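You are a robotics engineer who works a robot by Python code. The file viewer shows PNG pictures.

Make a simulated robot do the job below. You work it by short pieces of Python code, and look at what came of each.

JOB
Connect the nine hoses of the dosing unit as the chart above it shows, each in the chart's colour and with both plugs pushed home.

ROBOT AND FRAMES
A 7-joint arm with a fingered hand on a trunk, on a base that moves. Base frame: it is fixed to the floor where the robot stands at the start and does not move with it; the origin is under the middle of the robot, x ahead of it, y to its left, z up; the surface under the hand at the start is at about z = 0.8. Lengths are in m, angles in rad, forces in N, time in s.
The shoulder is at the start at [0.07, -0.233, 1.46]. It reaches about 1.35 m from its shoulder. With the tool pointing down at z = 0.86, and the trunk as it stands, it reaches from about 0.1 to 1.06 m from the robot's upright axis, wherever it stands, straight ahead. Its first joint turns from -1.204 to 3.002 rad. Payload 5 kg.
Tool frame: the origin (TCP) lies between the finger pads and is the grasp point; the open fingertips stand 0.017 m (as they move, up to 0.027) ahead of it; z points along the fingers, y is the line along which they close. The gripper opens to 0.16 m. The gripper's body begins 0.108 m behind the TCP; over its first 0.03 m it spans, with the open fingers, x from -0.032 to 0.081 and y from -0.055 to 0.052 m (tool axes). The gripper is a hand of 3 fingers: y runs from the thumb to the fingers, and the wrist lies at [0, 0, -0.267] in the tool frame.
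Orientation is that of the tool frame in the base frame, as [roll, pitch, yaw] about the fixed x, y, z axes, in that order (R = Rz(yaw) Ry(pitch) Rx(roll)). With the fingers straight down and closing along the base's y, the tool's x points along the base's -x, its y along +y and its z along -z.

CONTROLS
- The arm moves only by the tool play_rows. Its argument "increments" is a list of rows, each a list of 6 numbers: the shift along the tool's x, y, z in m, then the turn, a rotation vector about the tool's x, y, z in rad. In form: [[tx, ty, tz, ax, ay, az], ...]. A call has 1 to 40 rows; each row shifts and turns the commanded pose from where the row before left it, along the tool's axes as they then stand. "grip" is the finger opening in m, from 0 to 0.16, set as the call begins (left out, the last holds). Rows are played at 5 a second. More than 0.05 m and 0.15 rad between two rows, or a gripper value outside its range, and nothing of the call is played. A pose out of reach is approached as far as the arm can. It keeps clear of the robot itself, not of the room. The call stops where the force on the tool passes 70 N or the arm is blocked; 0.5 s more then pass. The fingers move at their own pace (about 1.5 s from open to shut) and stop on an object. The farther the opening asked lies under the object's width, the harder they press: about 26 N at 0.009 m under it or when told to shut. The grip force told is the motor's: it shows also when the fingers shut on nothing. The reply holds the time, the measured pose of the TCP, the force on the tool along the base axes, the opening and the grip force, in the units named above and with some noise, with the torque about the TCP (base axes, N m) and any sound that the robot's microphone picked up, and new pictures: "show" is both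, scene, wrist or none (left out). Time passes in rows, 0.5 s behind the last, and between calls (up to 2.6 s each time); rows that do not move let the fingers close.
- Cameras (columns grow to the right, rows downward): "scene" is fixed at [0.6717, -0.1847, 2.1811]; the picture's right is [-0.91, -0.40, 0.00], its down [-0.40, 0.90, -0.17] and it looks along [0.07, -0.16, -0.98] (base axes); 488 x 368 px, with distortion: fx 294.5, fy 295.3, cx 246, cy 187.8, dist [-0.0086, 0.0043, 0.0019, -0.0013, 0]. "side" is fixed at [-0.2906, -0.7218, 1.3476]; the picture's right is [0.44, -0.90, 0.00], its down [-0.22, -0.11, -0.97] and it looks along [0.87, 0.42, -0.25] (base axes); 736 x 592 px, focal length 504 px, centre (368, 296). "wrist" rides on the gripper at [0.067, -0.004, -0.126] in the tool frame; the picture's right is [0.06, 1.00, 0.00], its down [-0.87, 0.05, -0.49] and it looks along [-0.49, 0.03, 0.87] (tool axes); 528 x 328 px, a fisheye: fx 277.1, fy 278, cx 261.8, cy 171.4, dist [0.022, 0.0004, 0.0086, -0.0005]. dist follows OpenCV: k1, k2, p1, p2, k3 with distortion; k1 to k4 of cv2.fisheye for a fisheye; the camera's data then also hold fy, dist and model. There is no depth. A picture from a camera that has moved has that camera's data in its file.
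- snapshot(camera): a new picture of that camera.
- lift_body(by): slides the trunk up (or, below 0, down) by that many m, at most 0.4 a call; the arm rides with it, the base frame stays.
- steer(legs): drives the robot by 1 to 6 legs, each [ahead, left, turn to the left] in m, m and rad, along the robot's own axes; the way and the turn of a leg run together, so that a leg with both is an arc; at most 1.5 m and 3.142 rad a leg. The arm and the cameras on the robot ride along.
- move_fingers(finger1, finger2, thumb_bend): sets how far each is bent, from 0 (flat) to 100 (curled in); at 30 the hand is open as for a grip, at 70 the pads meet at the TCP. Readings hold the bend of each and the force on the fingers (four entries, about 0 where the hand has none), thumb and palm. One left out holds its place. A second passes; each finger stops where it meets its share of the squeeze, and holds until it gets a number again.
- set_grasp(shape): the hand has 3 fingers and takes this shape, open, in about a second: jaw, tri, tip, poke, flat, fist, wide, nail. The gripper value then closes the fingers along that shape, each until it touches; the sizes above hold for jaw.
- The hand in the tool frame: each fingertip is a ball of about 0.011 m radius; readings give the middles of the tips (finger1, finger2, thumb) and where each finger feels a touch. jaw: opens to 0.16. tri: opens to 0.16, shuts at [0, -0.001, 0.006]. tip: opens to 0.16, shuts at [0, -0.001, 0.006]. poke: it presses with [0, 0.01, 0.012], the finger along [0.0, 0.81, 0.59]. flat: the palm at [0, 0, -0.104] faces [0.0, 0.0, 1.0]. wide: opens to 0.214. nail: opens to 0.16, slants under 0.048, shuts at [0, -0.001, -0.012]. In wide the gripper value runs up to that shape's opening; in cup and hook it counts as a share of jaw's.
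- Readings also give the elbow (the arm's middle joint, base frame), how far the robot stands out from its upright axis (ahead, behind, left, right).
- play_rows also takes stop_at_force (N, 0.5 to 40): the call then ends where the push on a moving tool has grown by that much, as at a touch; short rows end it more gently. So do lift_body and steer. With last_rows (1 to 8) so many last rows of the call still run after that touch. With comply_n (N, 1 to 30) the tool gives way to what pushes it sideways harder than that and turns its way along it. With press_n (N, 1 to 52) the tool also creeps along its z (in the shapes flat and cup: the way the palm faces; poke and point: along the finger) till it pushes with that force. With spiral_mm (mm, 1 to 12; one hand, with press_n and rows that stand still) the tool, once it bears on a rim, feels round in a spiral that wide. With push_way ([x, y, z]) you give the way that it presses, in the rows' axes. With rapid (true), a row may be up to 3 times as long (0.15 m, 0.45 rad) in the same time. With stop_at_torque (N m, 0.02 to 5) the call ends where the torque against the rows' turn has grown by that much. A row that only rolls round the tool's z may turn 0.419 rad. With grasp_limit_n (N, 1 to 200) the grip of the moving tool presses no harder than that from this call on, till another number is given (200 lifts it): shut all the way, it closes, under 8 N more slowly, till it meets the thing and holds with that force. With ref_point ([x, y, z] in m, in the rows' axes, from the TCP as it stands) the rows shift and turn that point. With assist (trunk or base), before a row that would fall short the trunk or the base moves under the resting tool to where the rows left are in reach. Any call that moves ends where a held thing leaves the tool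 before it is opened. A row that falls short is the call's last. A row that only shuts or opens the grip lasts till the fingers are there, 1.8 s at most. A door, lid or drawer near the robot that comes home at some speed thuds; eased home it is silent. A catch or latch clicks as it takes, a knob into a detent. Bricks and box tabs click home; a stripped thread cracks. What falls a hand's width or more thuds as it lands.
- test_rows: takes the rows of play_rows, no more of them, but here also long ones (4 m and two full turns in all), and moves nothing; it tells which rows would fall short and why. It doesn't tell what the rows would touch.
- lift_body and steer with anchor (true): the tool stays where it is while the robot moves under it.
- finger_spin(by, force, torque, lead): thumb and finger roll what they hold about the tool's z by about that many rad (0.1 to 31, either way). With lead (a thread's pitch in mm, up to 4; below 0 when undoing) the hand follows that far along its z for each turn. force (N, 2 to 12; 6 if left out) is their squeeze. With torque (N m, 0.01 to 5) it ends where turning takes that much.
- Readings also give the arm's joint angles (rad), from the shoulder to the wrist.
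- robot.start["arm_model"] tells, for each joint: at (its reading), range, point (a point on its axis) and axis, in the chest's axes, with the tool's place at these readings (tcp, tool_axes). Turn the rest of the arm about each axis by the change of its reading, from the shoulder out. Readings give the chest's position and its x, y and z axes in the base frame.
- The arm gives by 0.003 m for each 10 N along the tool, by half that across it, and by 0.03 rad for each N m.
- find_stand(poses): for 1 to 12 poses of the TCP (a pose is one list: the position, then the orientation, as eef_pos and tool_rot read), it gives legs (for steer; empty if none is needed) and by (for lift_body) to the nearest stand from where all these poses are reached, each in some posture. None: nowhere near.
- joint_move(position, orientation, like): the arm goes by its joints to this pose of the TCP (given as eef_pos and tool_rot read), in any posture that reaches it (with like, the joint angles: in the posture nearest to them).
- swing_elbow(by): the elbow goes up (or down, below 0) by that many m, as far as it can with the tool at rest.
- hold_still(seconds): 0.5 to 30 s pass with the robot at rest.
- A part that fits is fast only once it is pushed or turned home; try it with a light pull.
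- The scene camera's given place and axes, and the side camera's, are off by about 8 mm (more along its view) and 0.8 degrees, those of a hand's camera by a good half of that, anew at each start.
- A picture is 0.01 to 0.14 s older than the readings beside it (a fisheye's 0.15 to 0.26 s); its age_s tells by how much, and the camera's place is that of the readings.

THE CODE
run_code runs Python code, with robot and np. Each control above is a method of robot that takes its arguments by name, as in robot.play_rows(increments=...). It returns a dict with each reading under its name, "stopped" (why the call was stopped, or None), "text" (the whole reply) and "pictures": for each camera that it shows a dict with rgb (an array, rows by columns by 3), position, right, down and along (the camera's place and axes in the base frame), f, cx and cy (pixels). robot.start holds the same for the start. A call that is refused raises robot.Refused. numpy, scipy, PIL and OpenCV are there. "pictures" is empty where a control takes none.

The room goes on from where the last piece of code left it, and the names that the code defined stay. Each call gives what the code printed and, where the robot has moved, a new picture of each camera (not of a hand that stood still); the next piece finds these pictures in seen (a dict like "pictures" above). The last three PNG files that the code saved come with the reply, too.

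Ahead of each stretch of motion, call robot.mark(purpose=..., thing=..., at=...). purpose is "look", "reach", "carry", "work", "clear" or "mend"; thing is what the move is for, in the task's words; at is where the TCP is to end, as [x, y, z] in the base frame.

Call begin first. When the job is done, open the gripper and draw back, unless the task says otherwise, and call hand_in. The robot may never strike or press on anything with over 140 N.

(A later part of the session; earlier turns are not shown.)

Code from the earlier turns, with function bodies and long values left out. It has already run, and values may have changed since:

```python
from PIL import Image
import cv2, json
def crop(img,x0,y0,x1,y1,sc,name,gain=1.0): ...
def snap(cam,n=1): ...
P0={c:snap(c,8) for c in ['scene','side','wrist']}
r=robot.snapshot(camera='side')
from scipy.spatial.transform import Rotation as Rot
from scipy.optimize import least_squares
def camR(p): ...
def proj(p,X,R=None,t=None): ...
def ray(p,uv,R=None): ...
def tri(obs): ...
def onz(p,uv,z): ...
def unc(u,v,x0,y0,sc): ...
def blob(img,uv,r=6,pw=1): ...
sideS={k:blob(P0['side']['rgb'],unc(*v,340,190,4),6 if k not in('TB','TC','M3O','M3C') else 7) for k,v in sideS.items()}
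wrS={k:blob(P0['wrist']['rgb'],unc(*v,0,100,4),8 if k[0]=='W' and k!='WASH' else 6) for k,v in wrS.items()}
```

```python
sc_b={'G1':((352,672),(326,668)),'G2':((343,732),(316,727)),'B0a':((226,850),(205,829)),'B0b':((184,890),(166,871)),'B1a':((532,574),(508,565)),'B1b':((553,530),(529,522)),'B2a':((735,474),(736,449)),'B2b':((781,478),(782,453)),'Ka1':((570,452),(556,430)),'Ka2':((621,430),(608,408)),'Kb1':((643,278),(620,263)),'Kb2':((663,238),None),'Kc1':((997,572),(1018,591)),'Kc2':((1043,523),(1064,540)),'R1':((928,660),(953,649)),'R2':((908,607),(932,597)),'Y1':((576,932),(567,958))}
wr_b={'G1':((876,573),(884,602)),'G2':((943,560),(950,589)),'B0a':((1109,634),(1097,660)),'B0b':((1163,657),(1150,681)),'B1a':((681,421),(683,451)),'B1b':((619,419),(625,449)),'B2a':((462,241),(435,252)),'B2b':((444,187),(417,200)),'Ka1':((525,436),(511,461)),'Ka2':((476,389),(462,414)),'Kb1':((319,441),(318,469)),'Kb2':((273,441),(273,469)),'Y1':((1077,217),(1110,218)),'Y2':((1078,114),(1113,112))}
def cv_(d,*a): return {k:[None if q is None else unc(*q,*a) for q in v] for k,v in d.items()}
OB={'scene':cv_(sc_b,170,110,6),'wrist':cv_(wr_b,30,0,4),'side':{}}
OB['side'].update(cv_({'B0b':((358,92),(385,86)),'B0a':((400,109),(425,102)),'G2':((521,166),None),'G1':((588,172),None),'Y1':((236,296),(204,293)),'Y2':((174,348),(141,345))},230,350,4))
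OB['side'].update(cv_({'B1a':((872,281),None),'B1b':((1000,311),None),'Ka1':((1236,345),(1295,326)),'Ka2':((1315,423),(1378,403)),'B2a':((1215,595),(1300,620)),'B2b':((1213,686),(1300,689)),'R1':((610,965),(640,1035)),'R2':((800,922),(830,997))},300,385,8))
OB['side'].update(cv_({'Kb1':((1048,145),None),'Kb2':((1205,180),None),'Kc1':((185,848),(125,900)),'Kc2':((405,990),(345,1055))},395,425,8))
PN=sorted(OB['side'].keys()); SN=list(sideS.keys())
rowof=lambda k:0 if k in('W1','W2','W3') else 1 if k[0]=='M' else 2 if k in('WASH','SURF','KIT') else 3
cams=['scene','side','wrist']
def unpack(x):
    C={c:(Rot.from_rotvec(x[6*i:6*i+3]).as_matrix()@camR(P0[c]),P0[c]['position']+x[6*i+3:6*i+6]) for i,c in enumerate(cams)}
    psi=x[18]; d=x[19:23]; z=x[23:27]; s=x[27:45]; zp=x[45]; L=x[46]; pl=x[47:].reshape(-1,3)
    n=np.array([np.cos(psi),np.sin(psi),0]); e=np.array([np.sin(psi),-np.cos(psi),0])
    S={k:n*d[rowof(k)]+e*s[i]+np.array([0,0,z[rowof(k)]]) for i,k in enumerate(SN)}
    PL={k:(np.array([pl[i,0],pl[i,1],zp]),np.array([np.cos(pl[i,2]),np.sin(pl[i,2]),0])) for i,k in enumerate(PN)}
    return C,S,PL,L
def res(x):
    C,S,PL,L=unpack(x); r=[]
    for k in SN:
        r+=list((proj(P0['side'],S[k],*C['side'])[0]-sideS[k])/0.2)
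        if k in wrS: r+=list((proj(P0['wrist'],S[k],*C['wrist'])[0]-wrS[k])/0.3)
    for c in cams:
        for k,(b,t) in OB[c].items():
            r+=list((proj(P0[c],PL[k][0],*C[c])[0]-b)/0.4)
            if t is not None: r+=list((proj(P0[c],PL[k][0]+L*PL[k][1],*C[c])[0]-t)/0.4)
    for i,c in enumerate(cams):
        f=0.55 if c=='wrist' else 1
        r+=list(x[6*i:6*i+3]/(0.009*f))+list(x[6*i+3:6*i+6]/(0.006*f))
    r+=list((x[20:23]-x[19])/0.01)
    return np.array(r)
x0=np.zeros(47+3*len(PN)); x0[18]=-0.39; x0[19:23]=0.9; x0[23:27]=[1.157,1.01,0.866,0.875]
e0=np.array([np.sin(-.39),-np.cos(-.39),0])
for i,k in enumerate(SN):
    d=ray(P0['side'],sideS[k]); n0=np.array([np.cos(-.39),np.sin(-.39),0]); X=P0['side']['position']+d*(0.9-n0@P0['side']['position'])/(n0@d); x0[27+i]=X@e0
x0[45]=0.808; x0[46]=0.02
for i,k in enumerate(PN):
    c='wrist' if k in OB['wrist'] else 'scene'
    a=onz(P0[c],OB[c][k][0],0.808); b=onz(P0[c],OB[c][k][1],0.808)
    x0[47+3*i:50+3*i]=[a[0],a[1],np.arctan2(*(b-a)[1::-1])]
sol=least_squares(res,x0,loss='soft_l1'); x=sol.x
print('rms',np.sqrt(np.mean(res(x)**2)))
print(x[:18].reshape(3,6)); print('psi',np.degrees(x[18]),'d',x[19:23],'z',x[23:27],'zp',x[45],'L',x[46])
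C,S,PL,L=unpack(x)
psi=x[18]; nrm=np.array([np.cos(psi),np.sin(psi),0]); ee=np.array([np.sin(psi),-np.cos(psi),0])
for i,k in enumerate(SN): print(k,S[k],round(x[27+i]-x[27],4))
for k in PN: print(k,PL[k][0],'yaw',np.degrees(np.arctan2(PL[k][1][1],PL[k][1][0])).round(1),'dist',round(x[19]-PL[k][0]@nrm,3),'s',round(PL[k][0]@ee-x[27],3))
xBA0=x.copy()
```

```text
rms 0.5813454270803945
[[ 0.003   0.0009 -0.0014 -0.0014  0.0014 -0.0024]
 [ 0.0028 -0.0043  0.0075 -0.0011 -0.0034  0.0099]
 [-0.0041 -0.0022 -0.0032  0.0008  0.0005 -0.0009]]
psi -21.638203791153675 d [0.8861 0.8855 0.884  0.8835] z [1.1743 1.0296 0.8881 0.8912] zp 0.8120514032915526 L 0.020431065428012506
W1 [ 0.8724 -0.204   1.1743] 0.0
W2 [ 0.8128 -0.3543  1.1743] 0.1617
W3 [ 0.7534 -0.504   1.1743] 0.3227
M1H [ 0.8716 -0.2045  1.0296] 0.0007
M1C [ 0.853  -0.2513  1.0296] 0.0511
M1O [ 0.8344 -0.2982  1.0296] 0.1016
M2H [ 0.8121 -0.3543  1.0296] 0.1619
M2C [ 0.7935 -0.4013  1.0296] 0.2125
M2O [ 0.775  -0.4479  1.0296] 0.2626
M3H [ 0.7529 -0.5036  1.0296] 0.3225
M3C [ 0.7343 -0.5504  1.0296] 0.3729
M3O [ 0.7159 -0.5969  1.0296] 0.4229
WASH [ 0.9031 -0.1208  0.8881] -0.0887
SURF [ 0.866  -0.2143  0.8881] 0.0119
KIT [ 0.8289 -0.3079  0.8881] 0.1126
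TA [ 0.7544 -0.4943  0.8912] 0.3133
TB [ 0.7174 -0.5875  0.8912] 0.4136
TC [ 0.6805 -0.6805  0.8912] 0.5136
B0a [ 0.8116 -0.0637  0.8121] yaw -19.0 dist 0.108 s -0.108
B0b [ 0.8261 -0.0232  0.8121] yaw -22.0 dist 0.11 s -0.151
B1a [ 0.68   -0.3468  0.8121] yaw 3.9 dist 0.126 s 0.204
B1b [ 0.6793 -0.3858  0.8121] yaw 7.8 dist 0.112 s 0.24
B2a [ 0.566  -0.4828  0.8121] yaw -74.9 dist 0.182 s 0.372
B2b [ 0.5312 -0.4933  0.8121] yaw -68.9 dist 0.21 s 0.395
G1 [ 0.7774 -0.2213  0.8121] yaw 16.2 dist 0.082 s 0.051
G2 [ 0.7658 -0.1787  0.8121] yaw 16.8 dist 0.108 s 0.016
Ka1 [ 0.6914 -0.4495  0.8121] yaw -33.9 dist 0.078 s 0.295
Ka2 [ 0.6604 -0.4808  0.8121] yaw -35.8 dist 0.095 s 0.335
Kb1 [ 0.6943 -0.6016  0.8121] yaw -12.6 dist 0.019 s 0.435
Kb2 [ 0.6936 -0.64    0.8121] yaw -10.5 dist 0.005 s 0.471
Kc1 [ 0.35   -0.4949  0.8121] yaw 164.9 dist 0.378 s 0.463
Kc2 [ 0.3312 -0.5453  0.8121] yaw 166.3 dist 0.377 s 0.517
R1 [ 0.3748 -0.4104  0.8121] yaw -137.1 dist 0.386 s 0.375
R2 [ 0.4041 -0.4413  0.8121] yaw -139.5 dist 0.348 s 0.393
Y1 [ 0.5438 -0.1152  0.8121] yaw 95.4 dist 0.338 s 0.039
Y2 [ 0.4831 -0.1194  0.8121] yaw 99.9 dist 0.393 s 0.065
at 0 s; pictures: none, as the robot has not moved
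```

```python
for c in cams:
    R,t=C[c]; P0[c]['R0']=camR(P0[c]) if 'R0' not in P0[c] else P0[c]['R0']
def setcam(p,R,t):
    q=dict(p); q['right'],q['down'],q['along']=R.T; q['position']=t; return q
PC={c:setcam(P0[c],*C[c]) for c in cams}
d0=x[19]; s0=x[27]
def sd(s,d,z): return nrm*(d0-d)+ee*(s0+s)+np.array([0,0,z])
def tosd(X): return np.array([X@ee-s0,d0-X@nrm,X[2]])
def ortho(p,z=0.81,s=(-0.22,0.66),d=(-0.06,0.52),res=0.0006,gain=1.3,grid=True):
    ss=np.arange(s[0],s[1],res); dd=np.arange(d[0],d[1],res)
    SS,DD=np.meshgrid(ss,dd)
    X=nrm[None]*(d0-DD.reshape(-1,1))+ee[None]*(s0+SS.reshape(-1,1))+np.array([0,0,z])
    uv=proj(p,X).astype(np.float32)
    im=cv2.remap(p['rgb'].astype(np.float32),uv[:,0].reshape(SS.shape),uv[:,1].reshape(SS.shape),cv2.INTER_CUBIC)
    im=np.ascontiguousarray(np.clip(im*gain,0,255).astype(np.uint8))
    if grid:
        st=0.1 if s[1]-s[0]>0.35 else 0.02
        for a in np.arange(np.ceil(s[0]/st)*st,s[1],st):
            u=int(round((a-s[0])/res)); cv2.putText(im,'%.2f'%a,(u+2,12),0,0.45,(255,0,255),1)
            for b in np.arange(np.ceil(d[0]/st)*st,d[1],st):
                v=int(round((b-d[0])/res)); cv2.drawMarker(im,(u,v),(255,0,255),cv2.MARKER_CROSS,7,1)
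        for b in np.arange(np.ceil(d[0]/st)*st,d[1],st):
            cv2.putText(im,'%.2f'%b,(2,int((b-d[0])/res)),0,0.45,(255,0,255),1)
    return im
for c,g in zip(cams,[1.2,1.9,1.2]): Image.fromarray(ortho(PC[c],gain=g)).save(c+'_o.png')
print(tosd(PC['side']['position']),tosd(np.zeros(3)),tosd(PC['scene']['position']))
```

```text
[0.9137 0.8899 1.3575] [0.132  0.8861 0.    ] [0.0553 0.1955 2.1787]
at 0 s; pictures: scene_o.png, side_o.png, wrist_o.png
```

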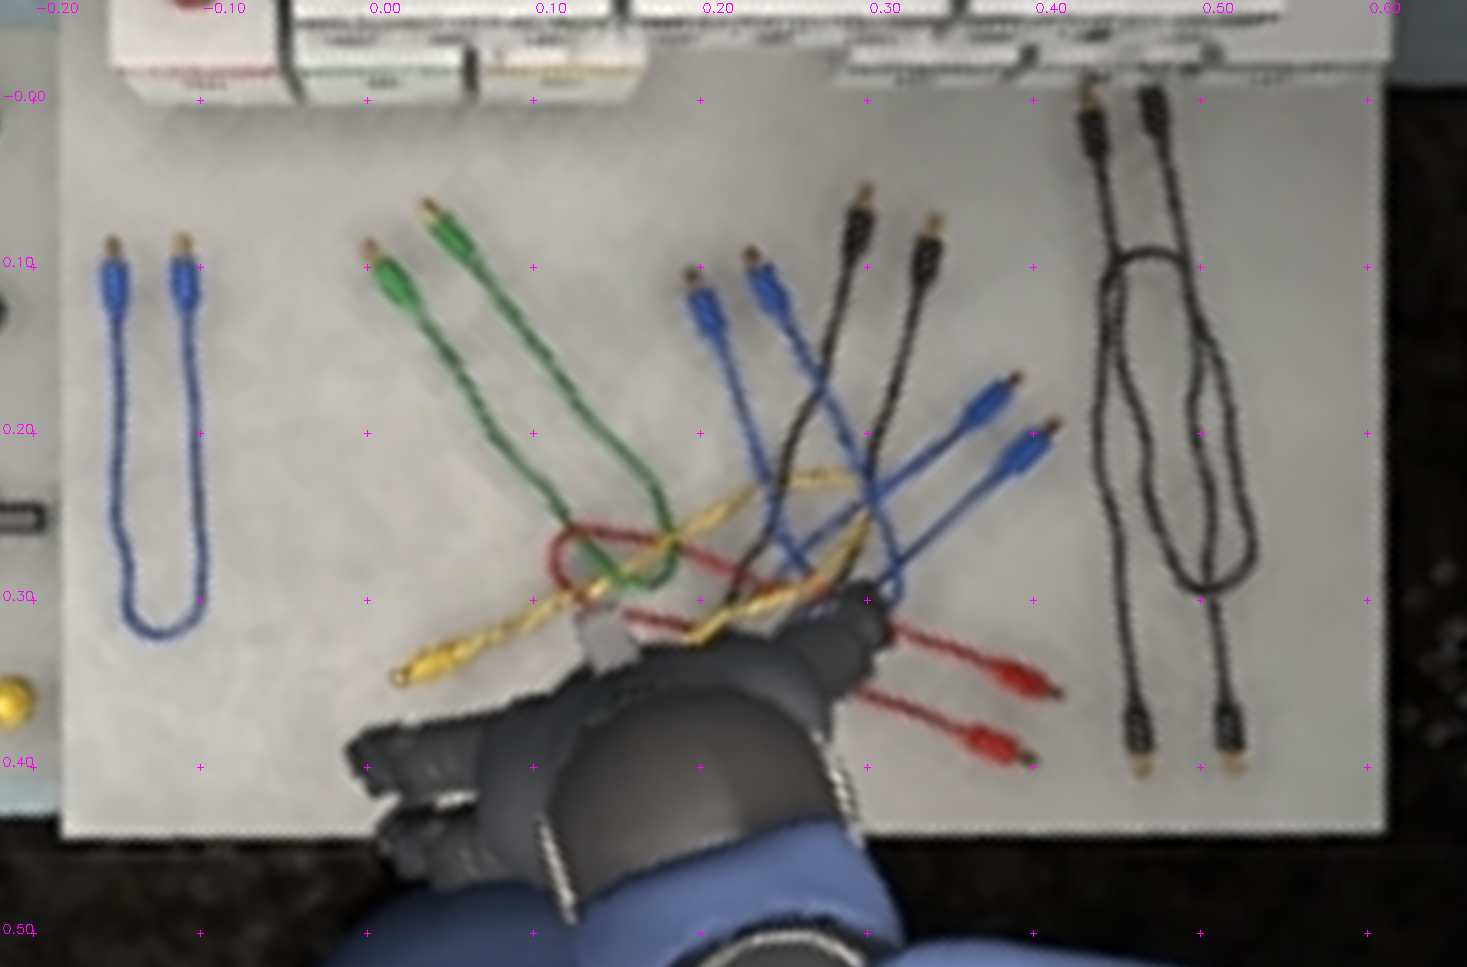

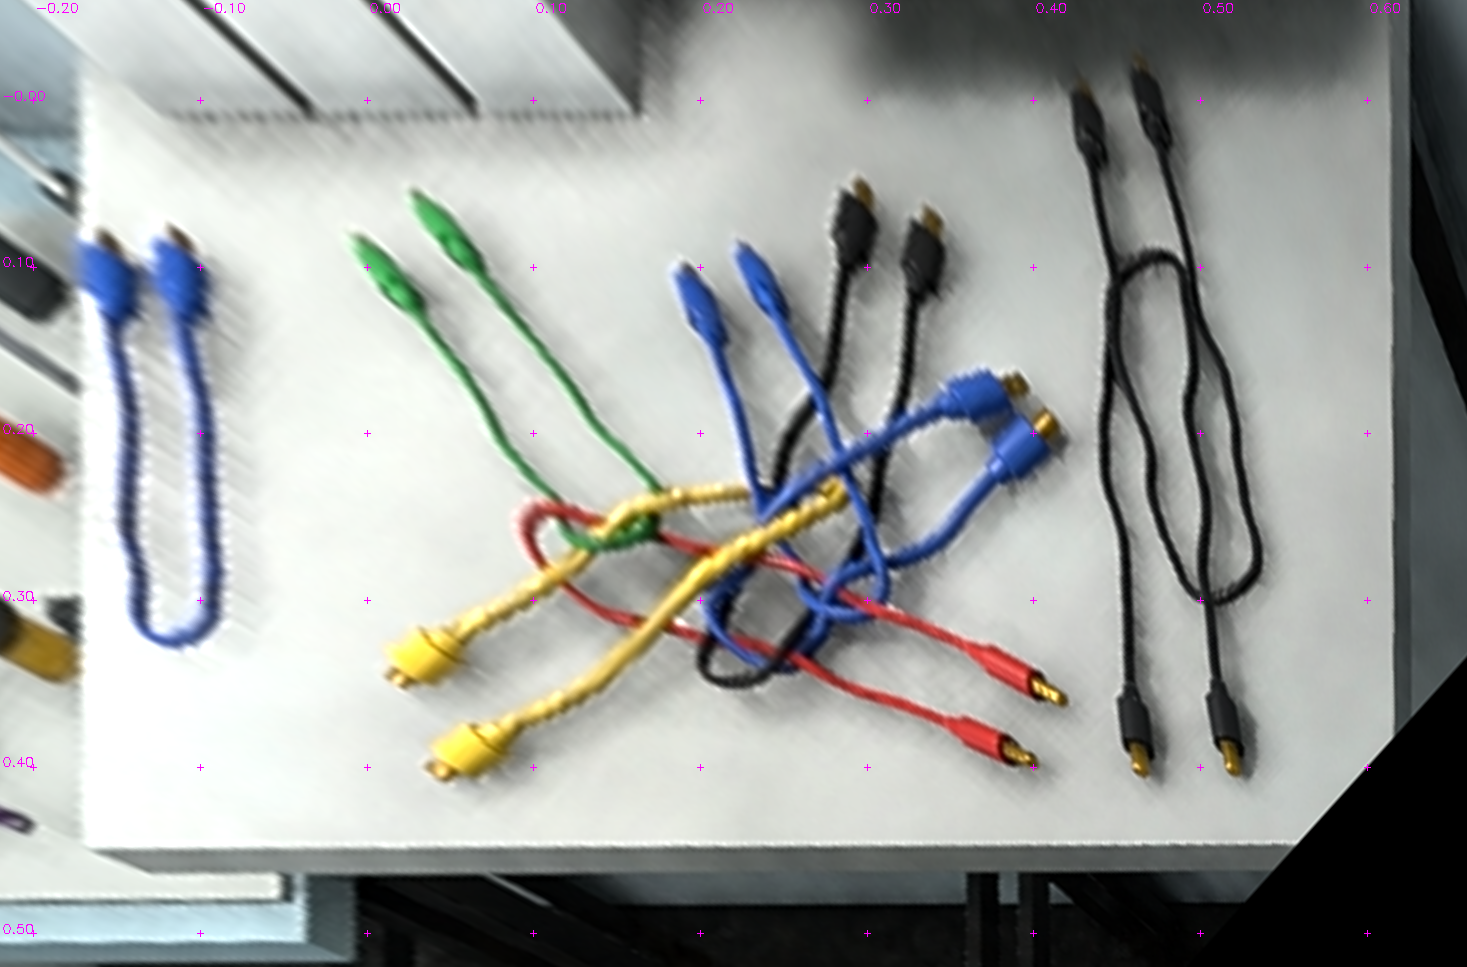

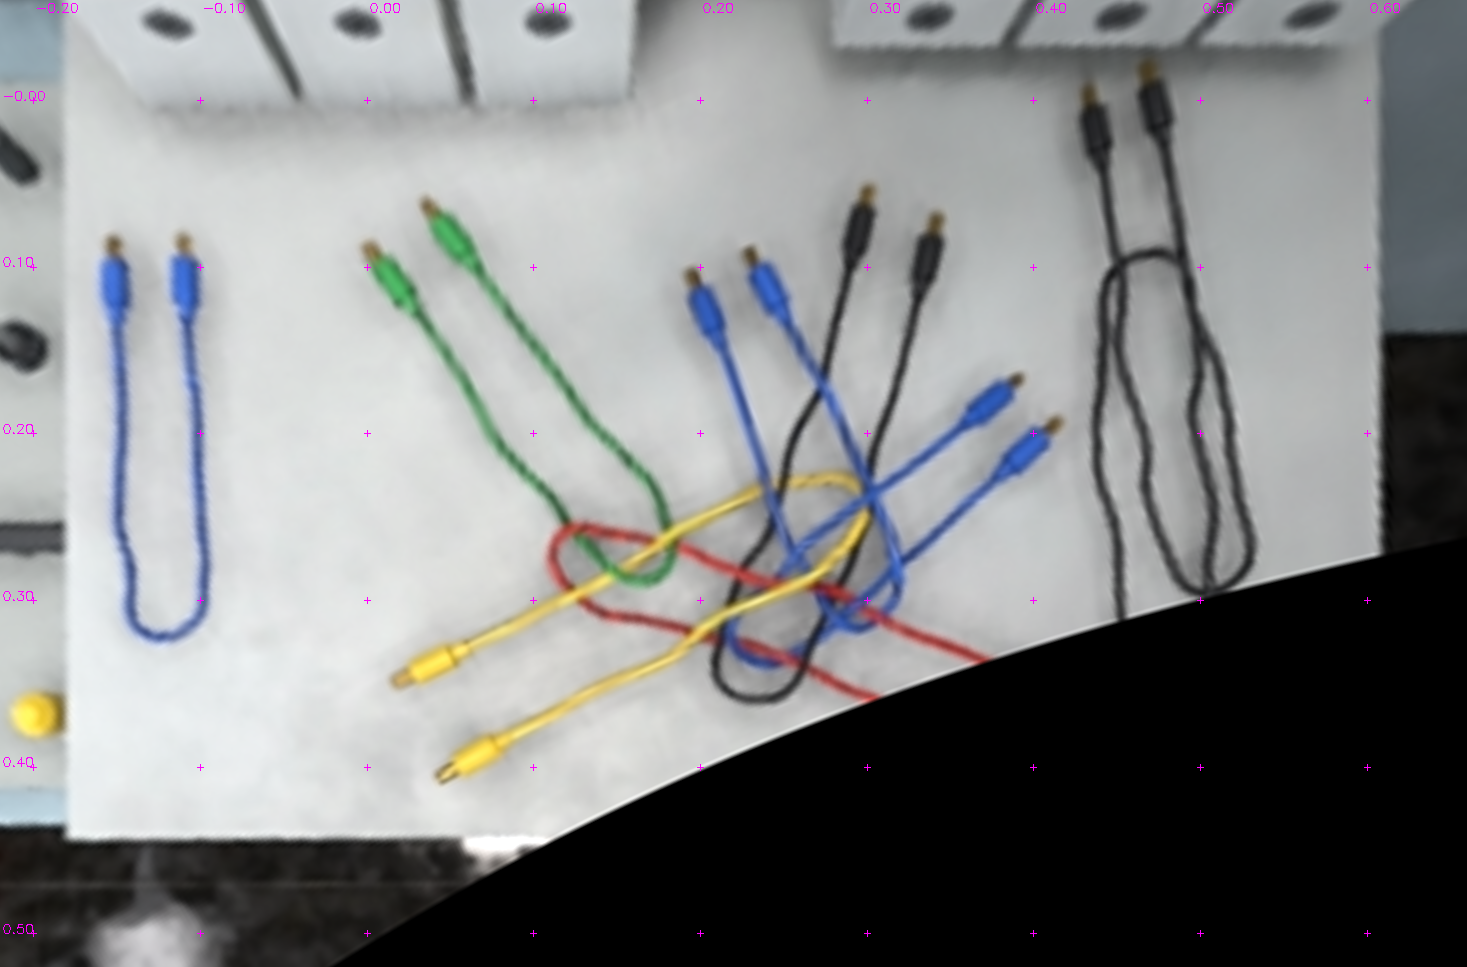

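```python
robot.mark(purpose='reach',thing='plug of the black hose for TAP A',at=[float(v) for v in PL['Ka1'][0]])
r=robot.set_grasp(shape='tip'); print(r['text'])
```

```text
time: 0.9
eef_pos: [0.5531, -0.2, 1.3431]
tool_rot: [3.139, -0.001, -3.141]
wrist_force: [0.3, 0.8, -0.7]
moment: [0.0, 0.05, -0.03]
opening: 0.1598
finger_force: 0.0
shape: tip
bend: [30.0, 30.0, 30.0]
finger forces: [0.1, 0.0, 0.0, 0.0, 0.0, 0.0]
fingertips: [[0.0151, 0.0898, 0.007], [-0.0151, 0.0906, 0.0076], [-0.0002, -0.0917, 0.0055]]
joint angles: [-0.525, 2.498, 0.843, 2.302, -1.044, 0.581, 1.511]
elbow: [0.3266, -0.5484, 1.851]
trunk travel left (down, up): [-0.85, 0.09]
robot x, y, heading: [0.0033, -0.0007, -0.001]
stands out: [0.608, 0.28, 0.28, 0.652]
chest position: [0.0064, -0.0061, 1.4605]
chest axes: [[1.0, 0.0, -0.0032], [0.0, 1.0, 0.0039], [0.0032, -0.0039, 1.0]]
at 1 s; pictures: scene, wrist, side
```

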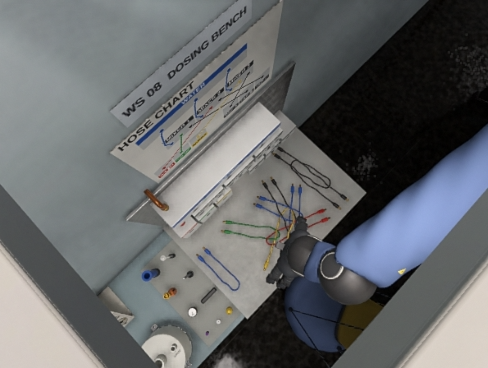

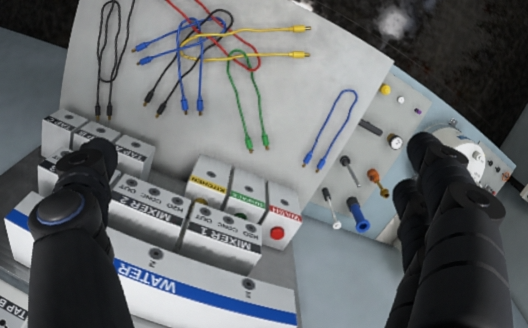

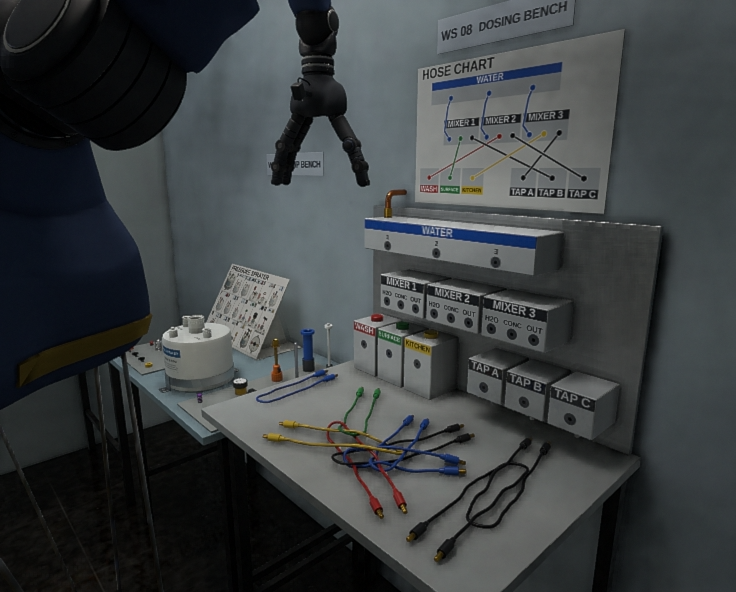

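```python
from scipy.interpolate import PchipInterpolator, CubicSpline
from scipy.spatial.transform import RotationSpline
last=r
def pose(r=None):
    r=last if r is None else r
    return np.array(r['eef_pos'],float),Rot.from_euler('xyz',r['tool_rot']).as_matrix()
def rows_from(poses,start):
    p,R=start; rows=[]
    for q,Q in poses:
        rows.append([float(v) for v in np.r_[R.T@(q-p),Rot.from_matrix(R.T@Q).as_rotvec()]]); p,R=q,Q
    return rows
def plan(wps,start,v=0.04,w=0.125,ease=True):
    W=[start]+list(wps)
    cost=[max(np.linalg.norm(b[0]-a[0])/v,Rot.from_matrix(a[1].T@b[1]).magnitude()/w,1e-3) for a,b in zip(W,W[1:])]
    T=np.r_[0,np.cumsum(cost)]
    fp=PchipInterpolator(T,np.array([a[0] for a in W]))
    fr=RotationSpline(T,Rot.from_matrix(np.array([a[1] for a in W])))
    tt=np.linspace(0,T[-1],600); pp=fp(tt); rr=fr(tt)
    dc=np.maximum(np.linalg.norm(np.diff(pp,axis=0),axis=1)/v,(rr[:-1].inv()*rr[1:]).magnitude()/w)+1e-9
    cc=np.r_[0,np.cumsum(dc)]; tot=cc[-1]
    n=max(1,int(np.ceil(tot)))
    if ease and tot>1.0:
        n=int(np.ceil(tot+1.2)); wt=np.ones(n); wt[0]=0.5; wt[-1]=0.35
        if n>4: wt[-2]=0.75; n+=1; wt=np.r_[wt[:1],1,wt[1:]]
    else: wt=np.ones(n)
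    u=np.interp(np.cumsum(wt)/wt.sum()*tot,cc,tt); u[-1]=T[-1]
    return [(fp(t),fr(t).as_matrix()) for t in u]
LOG=[]
def brief(r):
    p=np.array(r['eef_pos'])
    print('t',r['time'],'stop',r['stopped'],'pos',p,'sd',tosd(p),'F',r['wrist_force'],'M',r['moment'],'open',r['opening'],'ff',r['finger forces'],'bend',r['bend'],'q',r['joint angles'])
    for l in r['text'].split('\n'):
        if l.split(':')[0] not in ('time','eef_pos','tool_rot','wrist_force','moment','opening','finger_force','shape','bend','finger forces','fingertips','joint angles','elbow','trunk travel left (down, up)','robot x, y, heading','stands out','chest position','chest axes'): print('  >',l)
def go(wps,v=0.04,w=0.125,ease=True,start=None,tail=0,**kw):
    global last
    st=pose() if start is None else start
    rows=rows_from(plan(wps,st,v,w,ease),st)+[[0.]*6]*tail
    for i in range(0,len(rows),40):
        last=robot.play_rows(increments=rows[i:i+40],**kw); LOG.append(last)
        if last['stopped']: break
    brief(last); return last
def test(wps,start=None):
    st=pose() if start is None else start
    r=robot.test_rows(increments=rows_from(wps,st)); print(r['text']); return r
def unit(v): v=np.array(v,float); return v/np.linalg.norm(v)
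Z=np.array([0,0,1.])
class G: pass
g=G(); g.c=np.array([0.0075,0,0.008]); g.u=unit([0.405,0.914,0])
def gframe(th):
    a0=np.cross(Z,g.u); a0=unit(a0)*(-np.sign(a0[0])); z=np.cross(g.u,a0); z*=np.sign(z[2])
    a=a0*np.cos(th)+z*np.sin(th); return np.array([a,g.u,np.cross(a,g.u)]).T
def gpose(X,A,th,roll=0,F=None,c=None):
    F=gframe(th) if F is None else F; c=g.c if c is None else c
    A=unit(A); U=unit(np.cross(Z,A)); W=np.array([A,U,np.cross(A,U)]).T@Rot.from_rotvec([roll,0,0]).as_matrix()
    R=W@F.T; return (np.array(X)-R@c,R)
TH=np.radians(42)
print(gframe(TH),np.linalg.det(gframe(TH)))
for k in ['Ka1','Kb2','Kb1','G1','Y1','Y2','R1','R2','Kc1','Kc2','B2a','B0b']:
    print(k); test([gpose(PL[k][0]+Z*0.004,PL[k][1],TH)])
for k in ['TA','TC','WASH','M1H','M3O','W1','W3']:
    print(k); test([gpose(S[k]-nrm*0.05,nrm,TH),gpose(S[k]-nrm*0.017,nrm,TH)])
```

```text
[[-0.6794  0.4051 -0.6118]
 [ 0.3011  0.9143  0.2711]
 [ 0.6691  0.     -0.7431]] 1.0
Ka1
would fall short: row 1 (row 1: joint 1, 2 at its end (1 is at the shoulder); short by 0.117 m and 0.244 rad; another posture of the arm reaches the last pose; with assist the robot looks for a place from which the rows are in reach)
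fingertips at the last pose, as now bent (base frame): [[0.756, -0.391, 0.84], [0.766, -0.412, 0.858], [0.622, -0.508, 0.801]]
Kb2
would fall short: row 1 (row 1: joint 1 at its end (1 is at the shoulder); short by 0.039 m and 0.052 rad; another posture of the arm reaches the last pose; with assist the robot looks for a place from which the rows are in reach)
fingertips at the last pose, as now bent (base frame): [[0.729, -0.56, 0.84], [0.747, -0.576, 0.859], [0.652, -0.721, 0.802]]
Kb1
would fall short: row 1 (row 1: joint 1 at its end (1 is at the shoulder); short by 0.048 m and 0.07 rad; another posture of the arm reaches the last pose; with assist the robot looks for a place from which the rows are in reach)
fingertips at the last pose, as now bent (base frame): [[0.733, -0.523, 0.84], [0.75, -0.539, 0.859], [0.65, -0.681, 0.802]]
G1
would fall short: row 1 (row 1: joint 1, 2 at its end (1 is at the shoulder); short by 0.138 m and 0.175 rad; another posture of the arm reaches the last pose; with assist the robot looks for a place from which the rows are in reach)
fingertips at the last pose, as now bent (base frame): [[0.773, -0.134, 0.839], [0.796, -0.14, 0.858], [0.777, -0.312, 0.801]]
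Y1
would fall short: row 1 (row 1: joint 1, 2 at its end (1 is at the shoulder); short by 0.114 m and 0.314 rad; another posture of the arm reaches the last pose; with assist the robot looks for a place from which the rows are in reach)
fingertips at the last pose, as now bent (base frame): [[0.456, -0.102, 0.839], [0.467, -0.08, 0.857], [0.633, -0.132, 0.8]]
Y2
would fall short: row 1 (row 1: joint 1, 2 at its end (1 is at the shoulder); short by 0.113 m and 0.314 rad; another posture of the arm reaches the last pose; with assist the robot looks for a place from which the rows are in reach)
fingertips at the last pose, as now bent (base frame): [[0.395, -0.113, 0.839], [0.403, -0.091, 0.857], [0.573, -0.129, 0.8]]
R1
would fall short: row 1 (row 1: joint 2, 4, 5 at its end (1 is at the shoulder); short by 0.328 m and 1.588 rad; another posture of the arm reaches the last pose; with assist the robot looks for a place from which the rows are in reach)
fingertips at the last pose, as now bent (base frame): [[0.416, -0.487, 0.84], [0.393, -0.492, 0.858], [0.333, -0.33, 0.8]]
R2
would fall short: row 1 (row 1: joint 1, 2, 5, 7 at its end (1 is at the shoulder); short by 0.309 m and 1.501 rad; another posture of the arm reaches the last pose; with assist the robot looks for a place from which the rows are in reach)
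fingertips at the last pose, as now bent (base frame): [[0.442, -0.52, 0.84], [0.419, -0.524, 0.858], [0.365, -0.359, 0.801]]
Kc1
would fall short: row 1 (row 1: joint 1 at its end (1 is at the shoulder); short by 0.067 m and 0.262 rad; another posture of the arm reaches the last pose; with assist the robot looks for a place from which the rows are in reach)
fingertips at the last pose, as now bent (base frame): [[0.306, -0.571, 0.84], [0.29, -0.554, 0.858], [0.396, -0.417, 0.801]]
Kc2
would fall short: row 1 (row 1: joint 1 at its end (1 is at the shoulder); short by 0.061 m and 0.244 rad; another posture of the arm reaches the last pose; with assist the robot looks for a place from which the rows are in reach)
fingertips at the last pose, as now bent (base frame): [[0.289, -0.623, 0.84], [0.272, -0.606, 0.858], [0.375, -0.466, 0.801]]
B2a
would fall short: row 1 (row 1: joint 1, 2 at its end (1 is at the shoulder); short by 0.193 m and 0.593 rad; another posture of the arm reaches the last pose; with assist the robot looks for a place from which the rows are in reach)
fingertips at the last pose, as now bent (base frame): [[0.653, -0.481, 0.84], [0.647, -0.504, 0.858], [0.475, -0.482, 0.801]]
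B0b
would fall short: row 1 (row 1: joint 1, 2 at its end (1 is at the shoulder); short by 0.364 m and 0.646 rad; another posture of the arm reaches the last pose; with assist the robot looks for a place from which the rows are in reach)
fingertips at the last pose, as now bent (base frame): [[0.878, 0.048, 0.839], [0.892, 0.029, 0.857], [0.77, -0.095, 0.8]]
TA
would fall short: row 1, 2 (row 1: joint 1, 2 at its end (1 is at the shoulder); short by 0.008 m and 0.017 rad; another posture of the arm reaches the last pose; with assist the robot looks for a place from which the rows are in reach)
fingertips at the last pose, as now bent (base frame): [[0.789, -0.417, 0.915], [0.803, -0.435, 0.933], [0.682, -0.56, 0.877]]
TC
every row is in reach
fingertips at the last pose, as now bent (base frame): [[0.715, -0.603, 0.915], [0.729, -0.622, 0.934], [0.608, -0.746, 0.877]]
WASH
would fall short: row 1, 2 (row 1: joint 1, 2 at its end (1 is at the shoulder); short by 0.272 m and 0.541 rad; another posture of the arm reaches the last pose; with assist the robot looks for a place from which the rows are in reach)
fingertips at the last pose, as now bent (base frame): [[0.938, -0.043, 0.911], [0.952, -0.062, 0.93], [0.832, -0.187, 0.873]]
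M1H
would fall short: row 1, 2 (row 1: joint 1, 2 at its end (1 is at the shoulder); short by 0.103 m and 0.279 rad; another posture of the arm reaches the last pose; with assist the robot looks for a place from which the rows are in reach)
fingertips at the last pose, as now bent (base frame): [[0.906, -0.127, 1.053], [0.921, -0.145, 1.071], [0.8, -0.27, 1.014]]
M3O
every row is in reach
fingertips at the last pose, as now bent (base frame): [[0.75, -0.519, 1.054], [0.764, -0.538, 1.072], [0.644, -0.662, 1.015]]
W1
would fall short: row 1, 2 (row 1: joint 1, 2 at its end (1 is at the shoulder); short by 0.034 m and 0.122 rad; another posture of the arm reaches the last pose; with assist the robot looks for a place from which the rows are in reach)
fingertips at the last pose, as now bent (base frame): [[0.907, -0.126, 1.198], [0.921, -0.145, 1.216], [0.8, -0.269, 1.159]]
W3
every row is in reach
fingertips at the last pose, as now bent (base frame): [[0.787, -0.426, 1.198], [0.802, -0.444, 1.217], [0.681, -0.569, 1.16]]
at 1 s; pictures: scene, wrist, side
```

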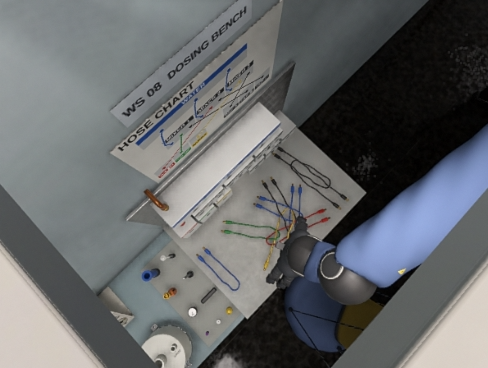

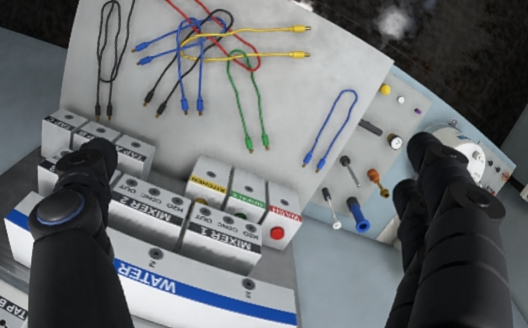

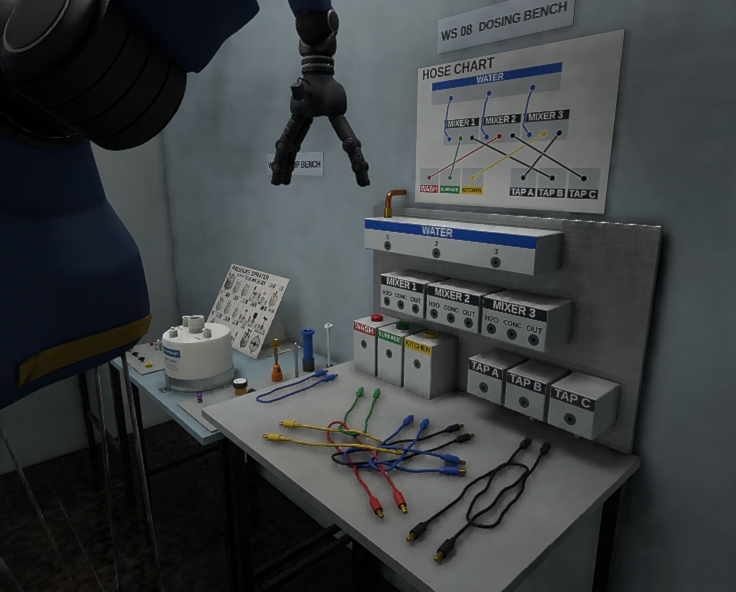

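```python
AM=robot.start['arm_model']; q0=np.array(AM['at']); JP=np.array(AM['point']); JA=np.array([unit(a) for a in AM['axis']]); JR=np.array(AM['range'])
T0p=np.array(AM['tcp']); T0R=np.array(AM['tool_axes']).T
def rod(a,t):
    K=np.array([[0,-a[2],a[1]],[a[2],0,-a[0]],[-a[1],a[0],0]]); return np.eye(3)+np.sin(t)*K+(1-np.cos(t))*K@K
def chest(r=None):
    r=last if r is None else r
    return np.array(r['chest position']),np.array(r['chest axes']).T
def fk(q,ch):
    R=ch[1].copy(); t=ch[0].copy(); pts=[]; ax=[]
    for i in range(7):
        pts.append(R@JP[i]+t); ax.append(R@JA[i])
        Ri=rod(JA[i],q[i]-q0[i]); t=t+R@(JP[i]-Ri@JP[i]); R=R@Ri
    return R@T0p+t,R@T0R,np.array(pts),np.array(ax)
def ik(P,q,ch,it=60,center=0.0,lim=True):
    q=np.array(q,float); mid=JR.mean(1); hw=(JR[:,1]-JR[:,0])/2
    for i in range(it):
        p,R,pts,ax=fk(q,ch)
        e=np.r_[P[0]-p,0.3*Rot.from_matrix(P[1]@R.T).as_rotvec()]
        J=np.vstack([np.cross(ax,p-pts).T,0.3*ax.T])
        Ji=J.T@np.linalg.inv(J@J.T+1e-4*np.eye(6)); dq=Ji@e
        if center and i<it-8:
            u=(q-mid)/hw; dq+=(np.eye(7)-Ji@J)@(-center*u**7/hw)
        dq*=min(1,0.3/(np.abs(dq).max()+1e-9)); q+=dq
        if lim: q=np.clip(q,JR[:,0],JR[:,1])
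        if not center and np.linalg.norm(e)<1e-5: break
    return q,np.linalg.norm(e)
def margin(q): return np.minimum(q-JR[:,0],JR[:,1]-q)
ch=chest(); print(fk(q0,ch)[0],fk(q0,ch)[2])
rng=np.random.default_rng(0)
def sols(P,ch,n=25):
    out=[]
    for i in range(n):
        q,e=ik(P,rng.uniform(JR[:,0],JR[:,1]),ch,it=70,center=0.6)
        if e<1e-3 and all(np.abs(q-o).max()>0.35 for o in out): out.append(q)
    return sorted(out,key=lambda q:-margin(q).min())
TP={k:gpose(PL[k][0]+Z*0.004,PL[k][1],TH) for k in ['Ka1','Kb2','G1','Y2','R1','Kc1','B2a','B0b']}
TP.update({k:gpose(S[k]-nrm*0.017,nrm,TH) for k in ['TC','WASH','M1H','M3O','W1','W3']})
import time; t0=time.time()
for k,P in TP.items():
    print(k)
    for q in sols(P,ch,14)[:4]: print('   ',q.round(2),round(margin(q).min(),2),'elbow',fk(q,ch)[2][3].round(2))
print(time.time()-t0)
```

```text
[ 0.5505 -0.1953  1.3484] [[ 0.0717 -0.1457  1.461 ]
 [ 0.0717 -0.2337  1.461 ]
 [ 0.1393 -0.3347  1.5777]
 [ 0.3272 -0.5479  1.852 ]
 [ 0.4979 -0.1913  1.6937]
 [ 0.5498 -0.1946  1.6151]
 [ 0.5499 -0.1947  1.5601]]
Ka1
    [-0.1   0.21 -0.06  1.97  0.76 -1.19 -1.21] 0.54 elbow [ 0.06 -0.35  0.91]
    [ 0.7   1.08 -1.29  1.97 -0.72 -1.22  1.33] 0.54 elbow [ 0.27 -0.71  1.24]
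    [ 0.21  0.98 -0.7   1.98 -0.45 -1.29  0.77] 0.53 elbow [ 0.17 -0.68  1.14]
Kb2
    [-0.24  1.05 -0.08  1.8  -0.45 -0.6   0.2 ] 0.72 elbow [ 0.04 -0.72  1.18]
    [ 0.84  1.4  -1.6   1.81 -0.1  -0.53  0.6 ] 0.71 elbow [ 0.17 -0.78  1.37]
    [-0.15  0.5   0.43  1.77 -0.81 -0.81 -0.29] 0.66 elbow [ 0.03 -0.52  0.98]
    [ 1.35 -0.05  2.11  1.76  0.98 -1.04  2.11] 0.36 elbow [ 0.62 -0.24  1.32]
G1
    [ 0.28  0.75 -0.64  1.88 -0.54 -0.83  0.02] 0.63 elbow [ 0.22 -0.6   1.06]
    [ 0.94  0.95 -1.59  1.89 -0.28 -0.73  0.44] 0.62 elbow [ 0.36 -0.67  1.25]
Y2
    [ 0.57  0.98 -1.13  2.02 -0.94 -0.02 -0.63] 0.49 elbow [ 0.27 -0.68  1.18]
    [ 0.92  1.02 -1.61  2.03 -0.69  0.04 -0.55] 0.48 elbow [ 0.33 -0.69  1.26]
R1
Kc1
    [ 1.44 -0.09  2.23  1.83  1.05  0.44 -1.01] 0.32 elbow [ 0.63 -0.22  1.36]
    [ 1.42  1.13 -2.22  1.8  -1.29  0.34 -1.88] 0.18 elbow [ 0.33 -0.73  1.4 ]
B2a
    [ 0.03  0.84 -0.59  2.05  0.06 -1.85  0.74] 0.16 elbow [ 0.11 -0.64  1.07]
    [ 0.17  0.93 -0.85  2.04  0.41 -1.86  0.58] 0.15 elbow [ 0.16 -0.67  1.11]
    [ 1.57  0.56 -2.57  1.98 -1.38 -0.65 -2.93] 0.0 elbow [ 0.56 -0.51  1.43]
B0b
    [ 0.69  0.35 -1.1   1.63 -0.82 -1.52  1.06] 0.49 elbow [ 0.43 -0.4   1.06]
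    [ 0.63  0.34 -1.28  1.63  0.74 -1.52 -0.31] 0.48 elbow [ 0.4  -0.39  1.03]
    [ 0.25 -0.15 -0.57  1.56  1.29 -0.97 -1.56] 0.17 elbow [ 0.24 -0.13  0.93]
TC
    [-0.25  1.39 -0.27  1.93 -0.38 -0.69  0.69] 0.58 elbow [ 0.08 -0.78  1.34]
    [ 0.87  1.51 -1.53  1.94 -0.27 -0.67  0.82] 0.58 elbow [ 0.13 -0.79  1.41]
    [ 0.09  0.15  0.84  1.89 -1.07 -1.18 -0.45] 0.39 elbow [ 0.14 -0.35  0.91]
    [ 1.5  -0.03  2.12  1.9   0.93 -0.97  2.19] 0.37 elbow [ 0.63 -0.25  1.4 ]
WASH
    [ 0.63  0.41 -0.83  1.67 -0.81 -1.49  0.8 ] 0.52 elbow [ 0.4  -0.43  1.05]
    [ 0.57  0.41 -0.85  1.71 -0.22 -1.5   0.25] 0.5 elbow [ 0.38 -0.43  1.03]
    [ 1.4   0.4  -1.92  1.62 -1.19 -0.91  2.03] 0.27 elbow [ 0.59 -0.42  1.36]
    [ 0.36 -0.1  -0.44  1.61  1.31 -1.1  -1.72] 0.15 elbow [ 0.3  -0.16  0.95]
M1H
    [ 0.42  0.3  -0.37  1.96 -0.46 -1.7   0.03] 0.3 elbow [ 0.32 -0.39  0.98]
    [ 1.76  0.5  -2.14  1.91 -1.21 -0.72  2.2 ] 0.25 elbow [ 0.57 -0.48  1.54]
M3O
    [ 0.18  1.36 -0.35  2.11 -0.94 -0.81  1.06] 0.41 elbow [ 0.13 -0.78  1.34]
    [ 0.84  1.47 -1.13  2.11 -0.82 -0.77  1.13] 0.4 elbow [ 0.15 -0.79  1.41]
    [ 1.27  1.48 -1.59  2.11 -0.78 -0.76  1.15] 0.4 elbow [ 0.16 -0.79  1.43]
    [-0.73  1.98  0.11  2.12 -0.44 -0.69  1.34] 0.39 elbow [ 0.25 -0.75  1.61]
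W1
    [ 0.55  0.19 -0.28  2.04 -0.29 -1.93 -0.28] 0.08 elbow [ 0.39 -0.33  1.01]
    [ 0.66  0.41 -0.61  2.04  0.33 -1.93 -0.55] 0.07 elbow [ 0.42 -0.44  1.07]
W3
    [ 1.92  1.27 -1.95  2.2  -1.24 -0.65  1.64] 0.23 elbow [ 0.26 -0.76  1.52]
    [ 2.23 -0.25  2.37  2.23  0.61 -0.53  2.17] 0.15 elbow [ 0.52 -0.12  1.78]
    [ 0.35  0.15  0.35  2.23  0.03 -1.88 -1.17] 0.13 elbow [ 0.3  -0.33  0.95]
    [ 0.3   0.43  0.09  2.23  0.58 -1.9  -1.34] 0.11 elbow [ 0.26 -0.47  0.98]
18.934056758880615
at 1 s; pictures: none, as the robot has not moved
```

```python
def rodv(a,t):
    K=np.array([[0,-a[2],a[1]],[a[2],0,-a[0]],[-a[1],a[0],0]]); return np.eye(3)[None]+np.sin(t)[:,None,None]*K+(1-np.cos(t))[:,None,None]*(K@K)
def fkv(Q):
    n=len(Q); R=np.tile(np.eye(3),(n,1,1)); t=np.zeros((n,3)); pts=[]; ax=[]
    for i in range(7):
        pts.append(R@JP[i]+t); ax.append(R@JA[i]); Ri=rodv(JA[i],Q[:,i]-q0[i])
        t=t+np.einsum('nij,nj->ni',R,JP[i]-Ri@JP[i]); R=R@Ri
    return R@T0p+t,R@T0R,np.stack(pts,1),np.stack(ax,1)
JR2=JR.copy(); JR2[5]=[-1.6,1.6]
def ikv(Pp,PR,Q,it=70,JRx=JR2):
    Q=Q.copy(); mid=JRx.mean(1); hw=(JRx[:,1]-JRx[:,0])/2
    for i in range(it):
        p,R,pts,ax=fkv(Q)
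        e=np.c_[Pp-p,0.3*Rot.from_matrix(PR@R.transpose(0,2,1)).as_rotvec()]
        J=np.concatenate([np.cross(ax,p[:,None]-pts),0.3*ax],2).transpose(0,2,1)
        Ji=J.transpose(0,2,1)@np.linalg.inv(J@J.transpose(0,2,1)+2e-4*np.eye(6)); dq=np.einsum('nij,nj->ni',Ji,e)
        if i<it-10:
            u=(Q-mid)/hw; dq+=np.einsum('nij,nj->ni',np.eye(7)-Ji@J,-0.5*u**5/hw)
        dq*=np.minimum(1,0.3/(np.abs(dq).max(1)+1e-9))[:,None]; Q=np.clip(Q+dq,JRx[:,0],JRx[:,1])
    return Q,np.linalg.norm(e,axis=1),pts[:,3]
seeds=np.array([[0.6,1.0,-1.2,1.9,-0.5,-0.8,0.5],[1.4,0.9,-1.9,1.8,-0.8,-0.3,-1.5],[1.4,0.9,-1.9,1.8,-0.8,-0.3,2.0],[0.2,0.8,-0.5,1.8,-0.5,0.3,-1.5],[1.0,0.6,-1.4,1.5,-0.8,0.8,-2.5]])
def evalstand(TP,bx,by,hd,zc):
    Rc=Rot.from_euler('z',hd).as_matrix(); tc=np.array([bx,by,zc])
    ks=list(TP); ns=len(seeds)
    Pp=np.repeat(np.array([Rc.T@(TP[k][0]-tc) for k in ks]),ns,0); PR=np.repeat(np.array([Rc.T@TP[k][1] for k in ks]),ns,0)
    Q,e,el=ikv(Pp,PR,np.tile(seeds,(len(ks),1)))
    m=np.minimum(Q-JR2[:,0],JR2[:,1]-Q).min(1); m=np.where(e<1e-3,m,-e*5).reshape(-1,ns)
    b=m.argmax(1); return {k:(m[i,b[i]],Q.reshape(-1,ns,7)[i,b[i]],Rc@el.reshape(-1,ns,3)[i,b[i]]+tc) for i,k in enumerate(ks)}
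print(list(TP))
for hd in [0,-0.38]:
  for (s_,d_) in [(0.132,0.886),(0.0,0.886),(-0.12,0.886),(0.132,1.05),(0,1.05),(-0.12,1.05)]:
    for zc in [1.55,1.46,1.3]:
        b=sd(s_,d_,0); o=evalstand(TP,b[0],b[1],hd,zc)
        print(hd,s_,d_,zc,' '.join('%5.2f'%o[k][0] for k in TP))
```

```text
['Ka1', 'Kb2', 'G1', 'Y2', 'R1', 'Kc1', 'B2a', 'B0b', 'TC', 'WASH', 'M1H', 'M3O', 'W1', 'W3']
0 0.132 0.886 1.55  0.53  0.89  0.79  0.66  0.11  0.24  0.17  0.44  0.73  0.46  0.28  0.51  0.25  0.36
0 0.132 0.886 1.46  0.42  0.74  0.65  0.50  0.05  0.17  0.05  0.19  0.61  0.27  0.25  0.42  0.25  0.22
0 0.132 0.886 1.3  0.21  0.55  0.45  0.28  0.00  0.03 -0.06  0.19  0.46  0.24  0.25  0.33  0.24  0.08
0 0.0 0.886 1.55  0.61  0.99  0.75  0.64  0.13  0.20  0.30  0.53  0.84  0.47  0.37  0.60  0.25  0.40
0 0.0 0.886 1.46  0.54  0.84  0.60  0.48  0.03  0.09  0.17  0.27  0.71  0.35  0.28  0.52  0.23  0.35
0 0.0 0.886 1.3  0.35  0.65  0.40  0.26 -0.17 -0.34 -0.05  0.21  0.57  0.25  0.22  0.43  0.19  0.36
0 -0.12 0.886 1.55  0.75  1.15  0.77  0.68  0.12  0.18  0.53  0.54  1.00  0.51  0.51  0.70  0.29  0.48
0 -0.12 0.886 1.46  0.60  1.00  0.62  0.52  0.04  0.03  0.33  0.42  0.87  0.53  0.36  0.62  0.21  0.45
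0 -0.12 0.886 1.3  0.41  0.80  0.41  0.30 -0.73 -0.93  0.09  0.21  0.72  0.28  0.20  0.56  0.13  0.45
0 0.132 1.05 1.55  0.66  1.22  1.13  0.68  0.09  0.22  0.23  0.59  1.08  0.68  0.49  0.86  0.33  0.50
0 0.132 1.05 1.46  0.63  1.10  0.99  0.64  0.03  0.16  0.15  0.55  0.96  0.58  0.37  0.69  0.30  0.37
0 0.132 1.05 1.3  0.41  0.91  0.79  0.57  0.00  0.00  0.08  0.28  0.74  0.33  0.30  0.40  0.26  0.23
0 0 1.05 1.55  0.80  1.09  1.09  0.66  0.13  0.18  0.35  0.58  1.20  0.69  0.59  0.94  0.38  0.62
0 0 1.05 1.46  0.77  1.21  0.94  0.62  0.03  0.11  0.26  0.55  1.08  0.64  0.43  0.81  0.32  0.45
0 0 1.05 1.3  0.61  0.99  0.76  0.52 -0.16 -0.27  0.09  0.31  0.84  0.37  0.31  0.49  0.25  0.22
0 -0.12 1.05 1.55  0.97  0.89  1.10  0.64  0.15  0.10  0.58  0.61  1.09  0.75  0.70  1.05  0.44  0.72
0 -0.12 1.05 1.46  0.93  1.08  0.96  0.58  0.08  0.06  0.36  0.58  1.13  0.73  0.52  0.90  0.35  0.54
0 -0.12 1.05 1.3  0.75  1.04  0.77  0.44 -0.42 -0.56  0.09  0.37  0.91  0.43  0.33  0.69  0.24  0.61
-0.38 0.132 0.886 1.55  0.54  1.02  0.89  0.60  0.05  0.23  0.15  0.38  0.86  0.47  0.34  0.67  0.31  0.42
-0.38 0.132 0.886 1.46  0.45  0.88  0.83  0.58  0.04  0.19  0.04  0.32  0.75  0.41  0.31  0.57  0.31  0.37
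-0.38 0.132 0.886 1.3  0.30  0.70  0.64  0.45  0.06  0.11 -0.12  0.18  0.60  0.27  0.31  0.39  0.32  0.32
-0.38 0.0 0.886 1.55  0.62  1.13  0.91  0.58  0.04  0.19  0.26  0.46  0.97  0.52  0.43  0.73  0.35  0.52
-0.38 0.0 0.886 1.46  0.57  0.98  0.77  0.56  0.00  0.12  0.15  0.37  0.85  0.46  0.36  0.65  0.34  0.42
-0.38 0.0 0.886 1.3  0.45  0.79  0.58  0.41  0.00  0.00  0.02  0.24  0.70  0.32  0.34  0.45  0.33  0.31
-0.38 -0.12 0.886 1.55  0.78  1.20  0.91  0.55  0.06  0.15  0.43  0.53  1.11  0.56  0.56  0.83  0.39  0.61
-0.38 -0.12 0.886 1.46  0.73  1.12  0.77  0.52  0.00  0.07  0.25  0.41  0.99  0.57  0.42  0.75  0.36  0.48
-0.38 -0.12 0.886 1.3  0.55  0.91  0.58  0.44  0.00 -0.06  0.11  0.29  0.79  0.37  0.35  0.51  0.33  0.32
-0.38 0.132 1.05 1.55  0.70  0.99  0.72  0.57  0.03  0.00  0.17  0.28  1.03  0.34  0.54  0.78  0.38  0.52
-0.38 0.132 1.05 1.46  0.66  1.00  0.78  0.56  0.00  0.01  0.12  0.33  0.90  0.38  0.43  0.64  0.35  0.45
-0.38 0.132 1.05 1.3  0.44  0.79  0.74  0.56  0.00 -0.01  0.13  0.34  0.66  0.39  0.35  0.47  0.33  0.38
-0.38 0 1.05 1.55  0.81  0.86  0.89  0.55  0.04 -0.01  0.38  0.52  1.05  0.57  0.65  0.84  0.43  0.58
-0.38 0 1.05 1.46  0.76  1.01  0.95  0.53  0.00  0.00  0.18  0.55  0.93  0.60  0.48  0.71  0.39  0.49
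-0.38 0 1.05 1.3  0.57  0.82  0.76  0.51  0.00 -0.09  0.15  0.37  0.71  0.42  0.39  0.52  0.36  0.39
-0.38 -0.12 1.05 1.55  0.96  0.62  1.02  0.51  0.06 -0.75  0.55  0.67  0.88  0.75  0.70  0.87  0.48  0.64
-0.38 -0.12 1.05 1.46  0.90  0.85  0.95  0.49  0.00 -0.13  0.33  0.63  0.94  0.77  0.54  0.75  0.43  0.54
-0.38 -0.12 1.05 1.3  0.68  0.83  0.78  0.45  0.00 -0.43  0.18  0.43  0.74  0.48  0.42  0.56  0.37  0.41
at 1 s; pictures: none, as the robot has not moved
```

```python
WV=[]   # wrist views for calibration
def avgpose(rs):
    p=np.mean([r['eef_pos'] for r in rs],0); R=Rot.from_euler('xyz',[r['tool_rot'] for r in rs]).mean().as_matrix(); return p,R
def wsnap(n=4,name=None):
    rs=[robot.snapshot(camera='wrist') for i in range(n)]
    p=dict(rs[0]['pictures']['wrist']); p['rgb']=np.mean([r['pictures']['wrist']['rgb'] for r in rs],0)
    p['pos_all']=np.array([r['pictures']['wrist']['position'] for r in rs]); p['pose']=pose(); p['tips']=np.array(last['fingertips']); p['name']=name
    WV.append(p); return p
w=wsnap(4,'start'); print(w['pos_all'], robot.snapshot(camera='wrist').keys())
robot.mark(purpose='reach',thing='plug of the black hose for TAP A',at=[float(v) for v in PL['Ka1'][0]])
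last=robot.steer(legs=[[-0.05,0.19,0]]); brief(last)
last=robot.lift_body(by=0.08); print(last['text'])
```

```text
[[ 0.4862 -0.2032  1.4693]
 [ 0.4862 -0.2032  1.4693]
 [ 0.4862 -0.2032  1.4693]
 [ 0.4862 -0.2032  1.4693]] dict_keys(['stopped', 'text', 'taken', 'pictures'])
t 3.0 stop None pos [ 0.5034 -0.0074  1.3442] sd [-0.0467  0.4155  1.3442] F [0.0, -0.9, 0.0] M [-0.01, -0.01, -0.03] open 0.1599 ff [0.1, 0.0, 0.0, 0.1, 0.0, 0.0] bend [30.0, 30.0, 30.0] q [-0.525, 2.499, 0.843, 2.3, -1.044, 0.583, 1.513]
time: 4.5
eef_pos: [0.5034, -0.0088, 1.4232]
tool_rot: [3.139, -0.001, 3.141]
wrist_force: [0.2, -0.2, 0.0]
moment: [0.03, 0.01, -0.02]
opening: 0.1599
finger_force: 0.1
shape: tip
bend: [30.0, 30.0, 30.0]
finger forces: [0.1, 0.0, 0.1, 0.1, 0.0, 0.0]
fingertips: [[0.0153, 0.0904, 0.0055], [-0.0148, 0.0899, 0.0059], [-0.0002, -0.0917, 0.0055]]
joint angles: [-0.527, 2.499, 0.843, 2.3, -1.042, 0.581, 1.513]
elbow: [0.2744, -0.3557, 1.9312]
trunk travel left (down, up): [-0.93, 0.01]
robot x, y, heading: [-0.0509, 0.1935, 0.0]
stands out: [0.608, 0.28, 0.28, 0.652]
chest position: [-0.045, 0.1848, 1.5398]
chest axes: [[1.0, -0.0004, -0.0034], [0.0004, 1.0, 0.0037], [0.0034, -0.0037, 1.0]]
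at 5 s; pictures: scene, wrist, side
```

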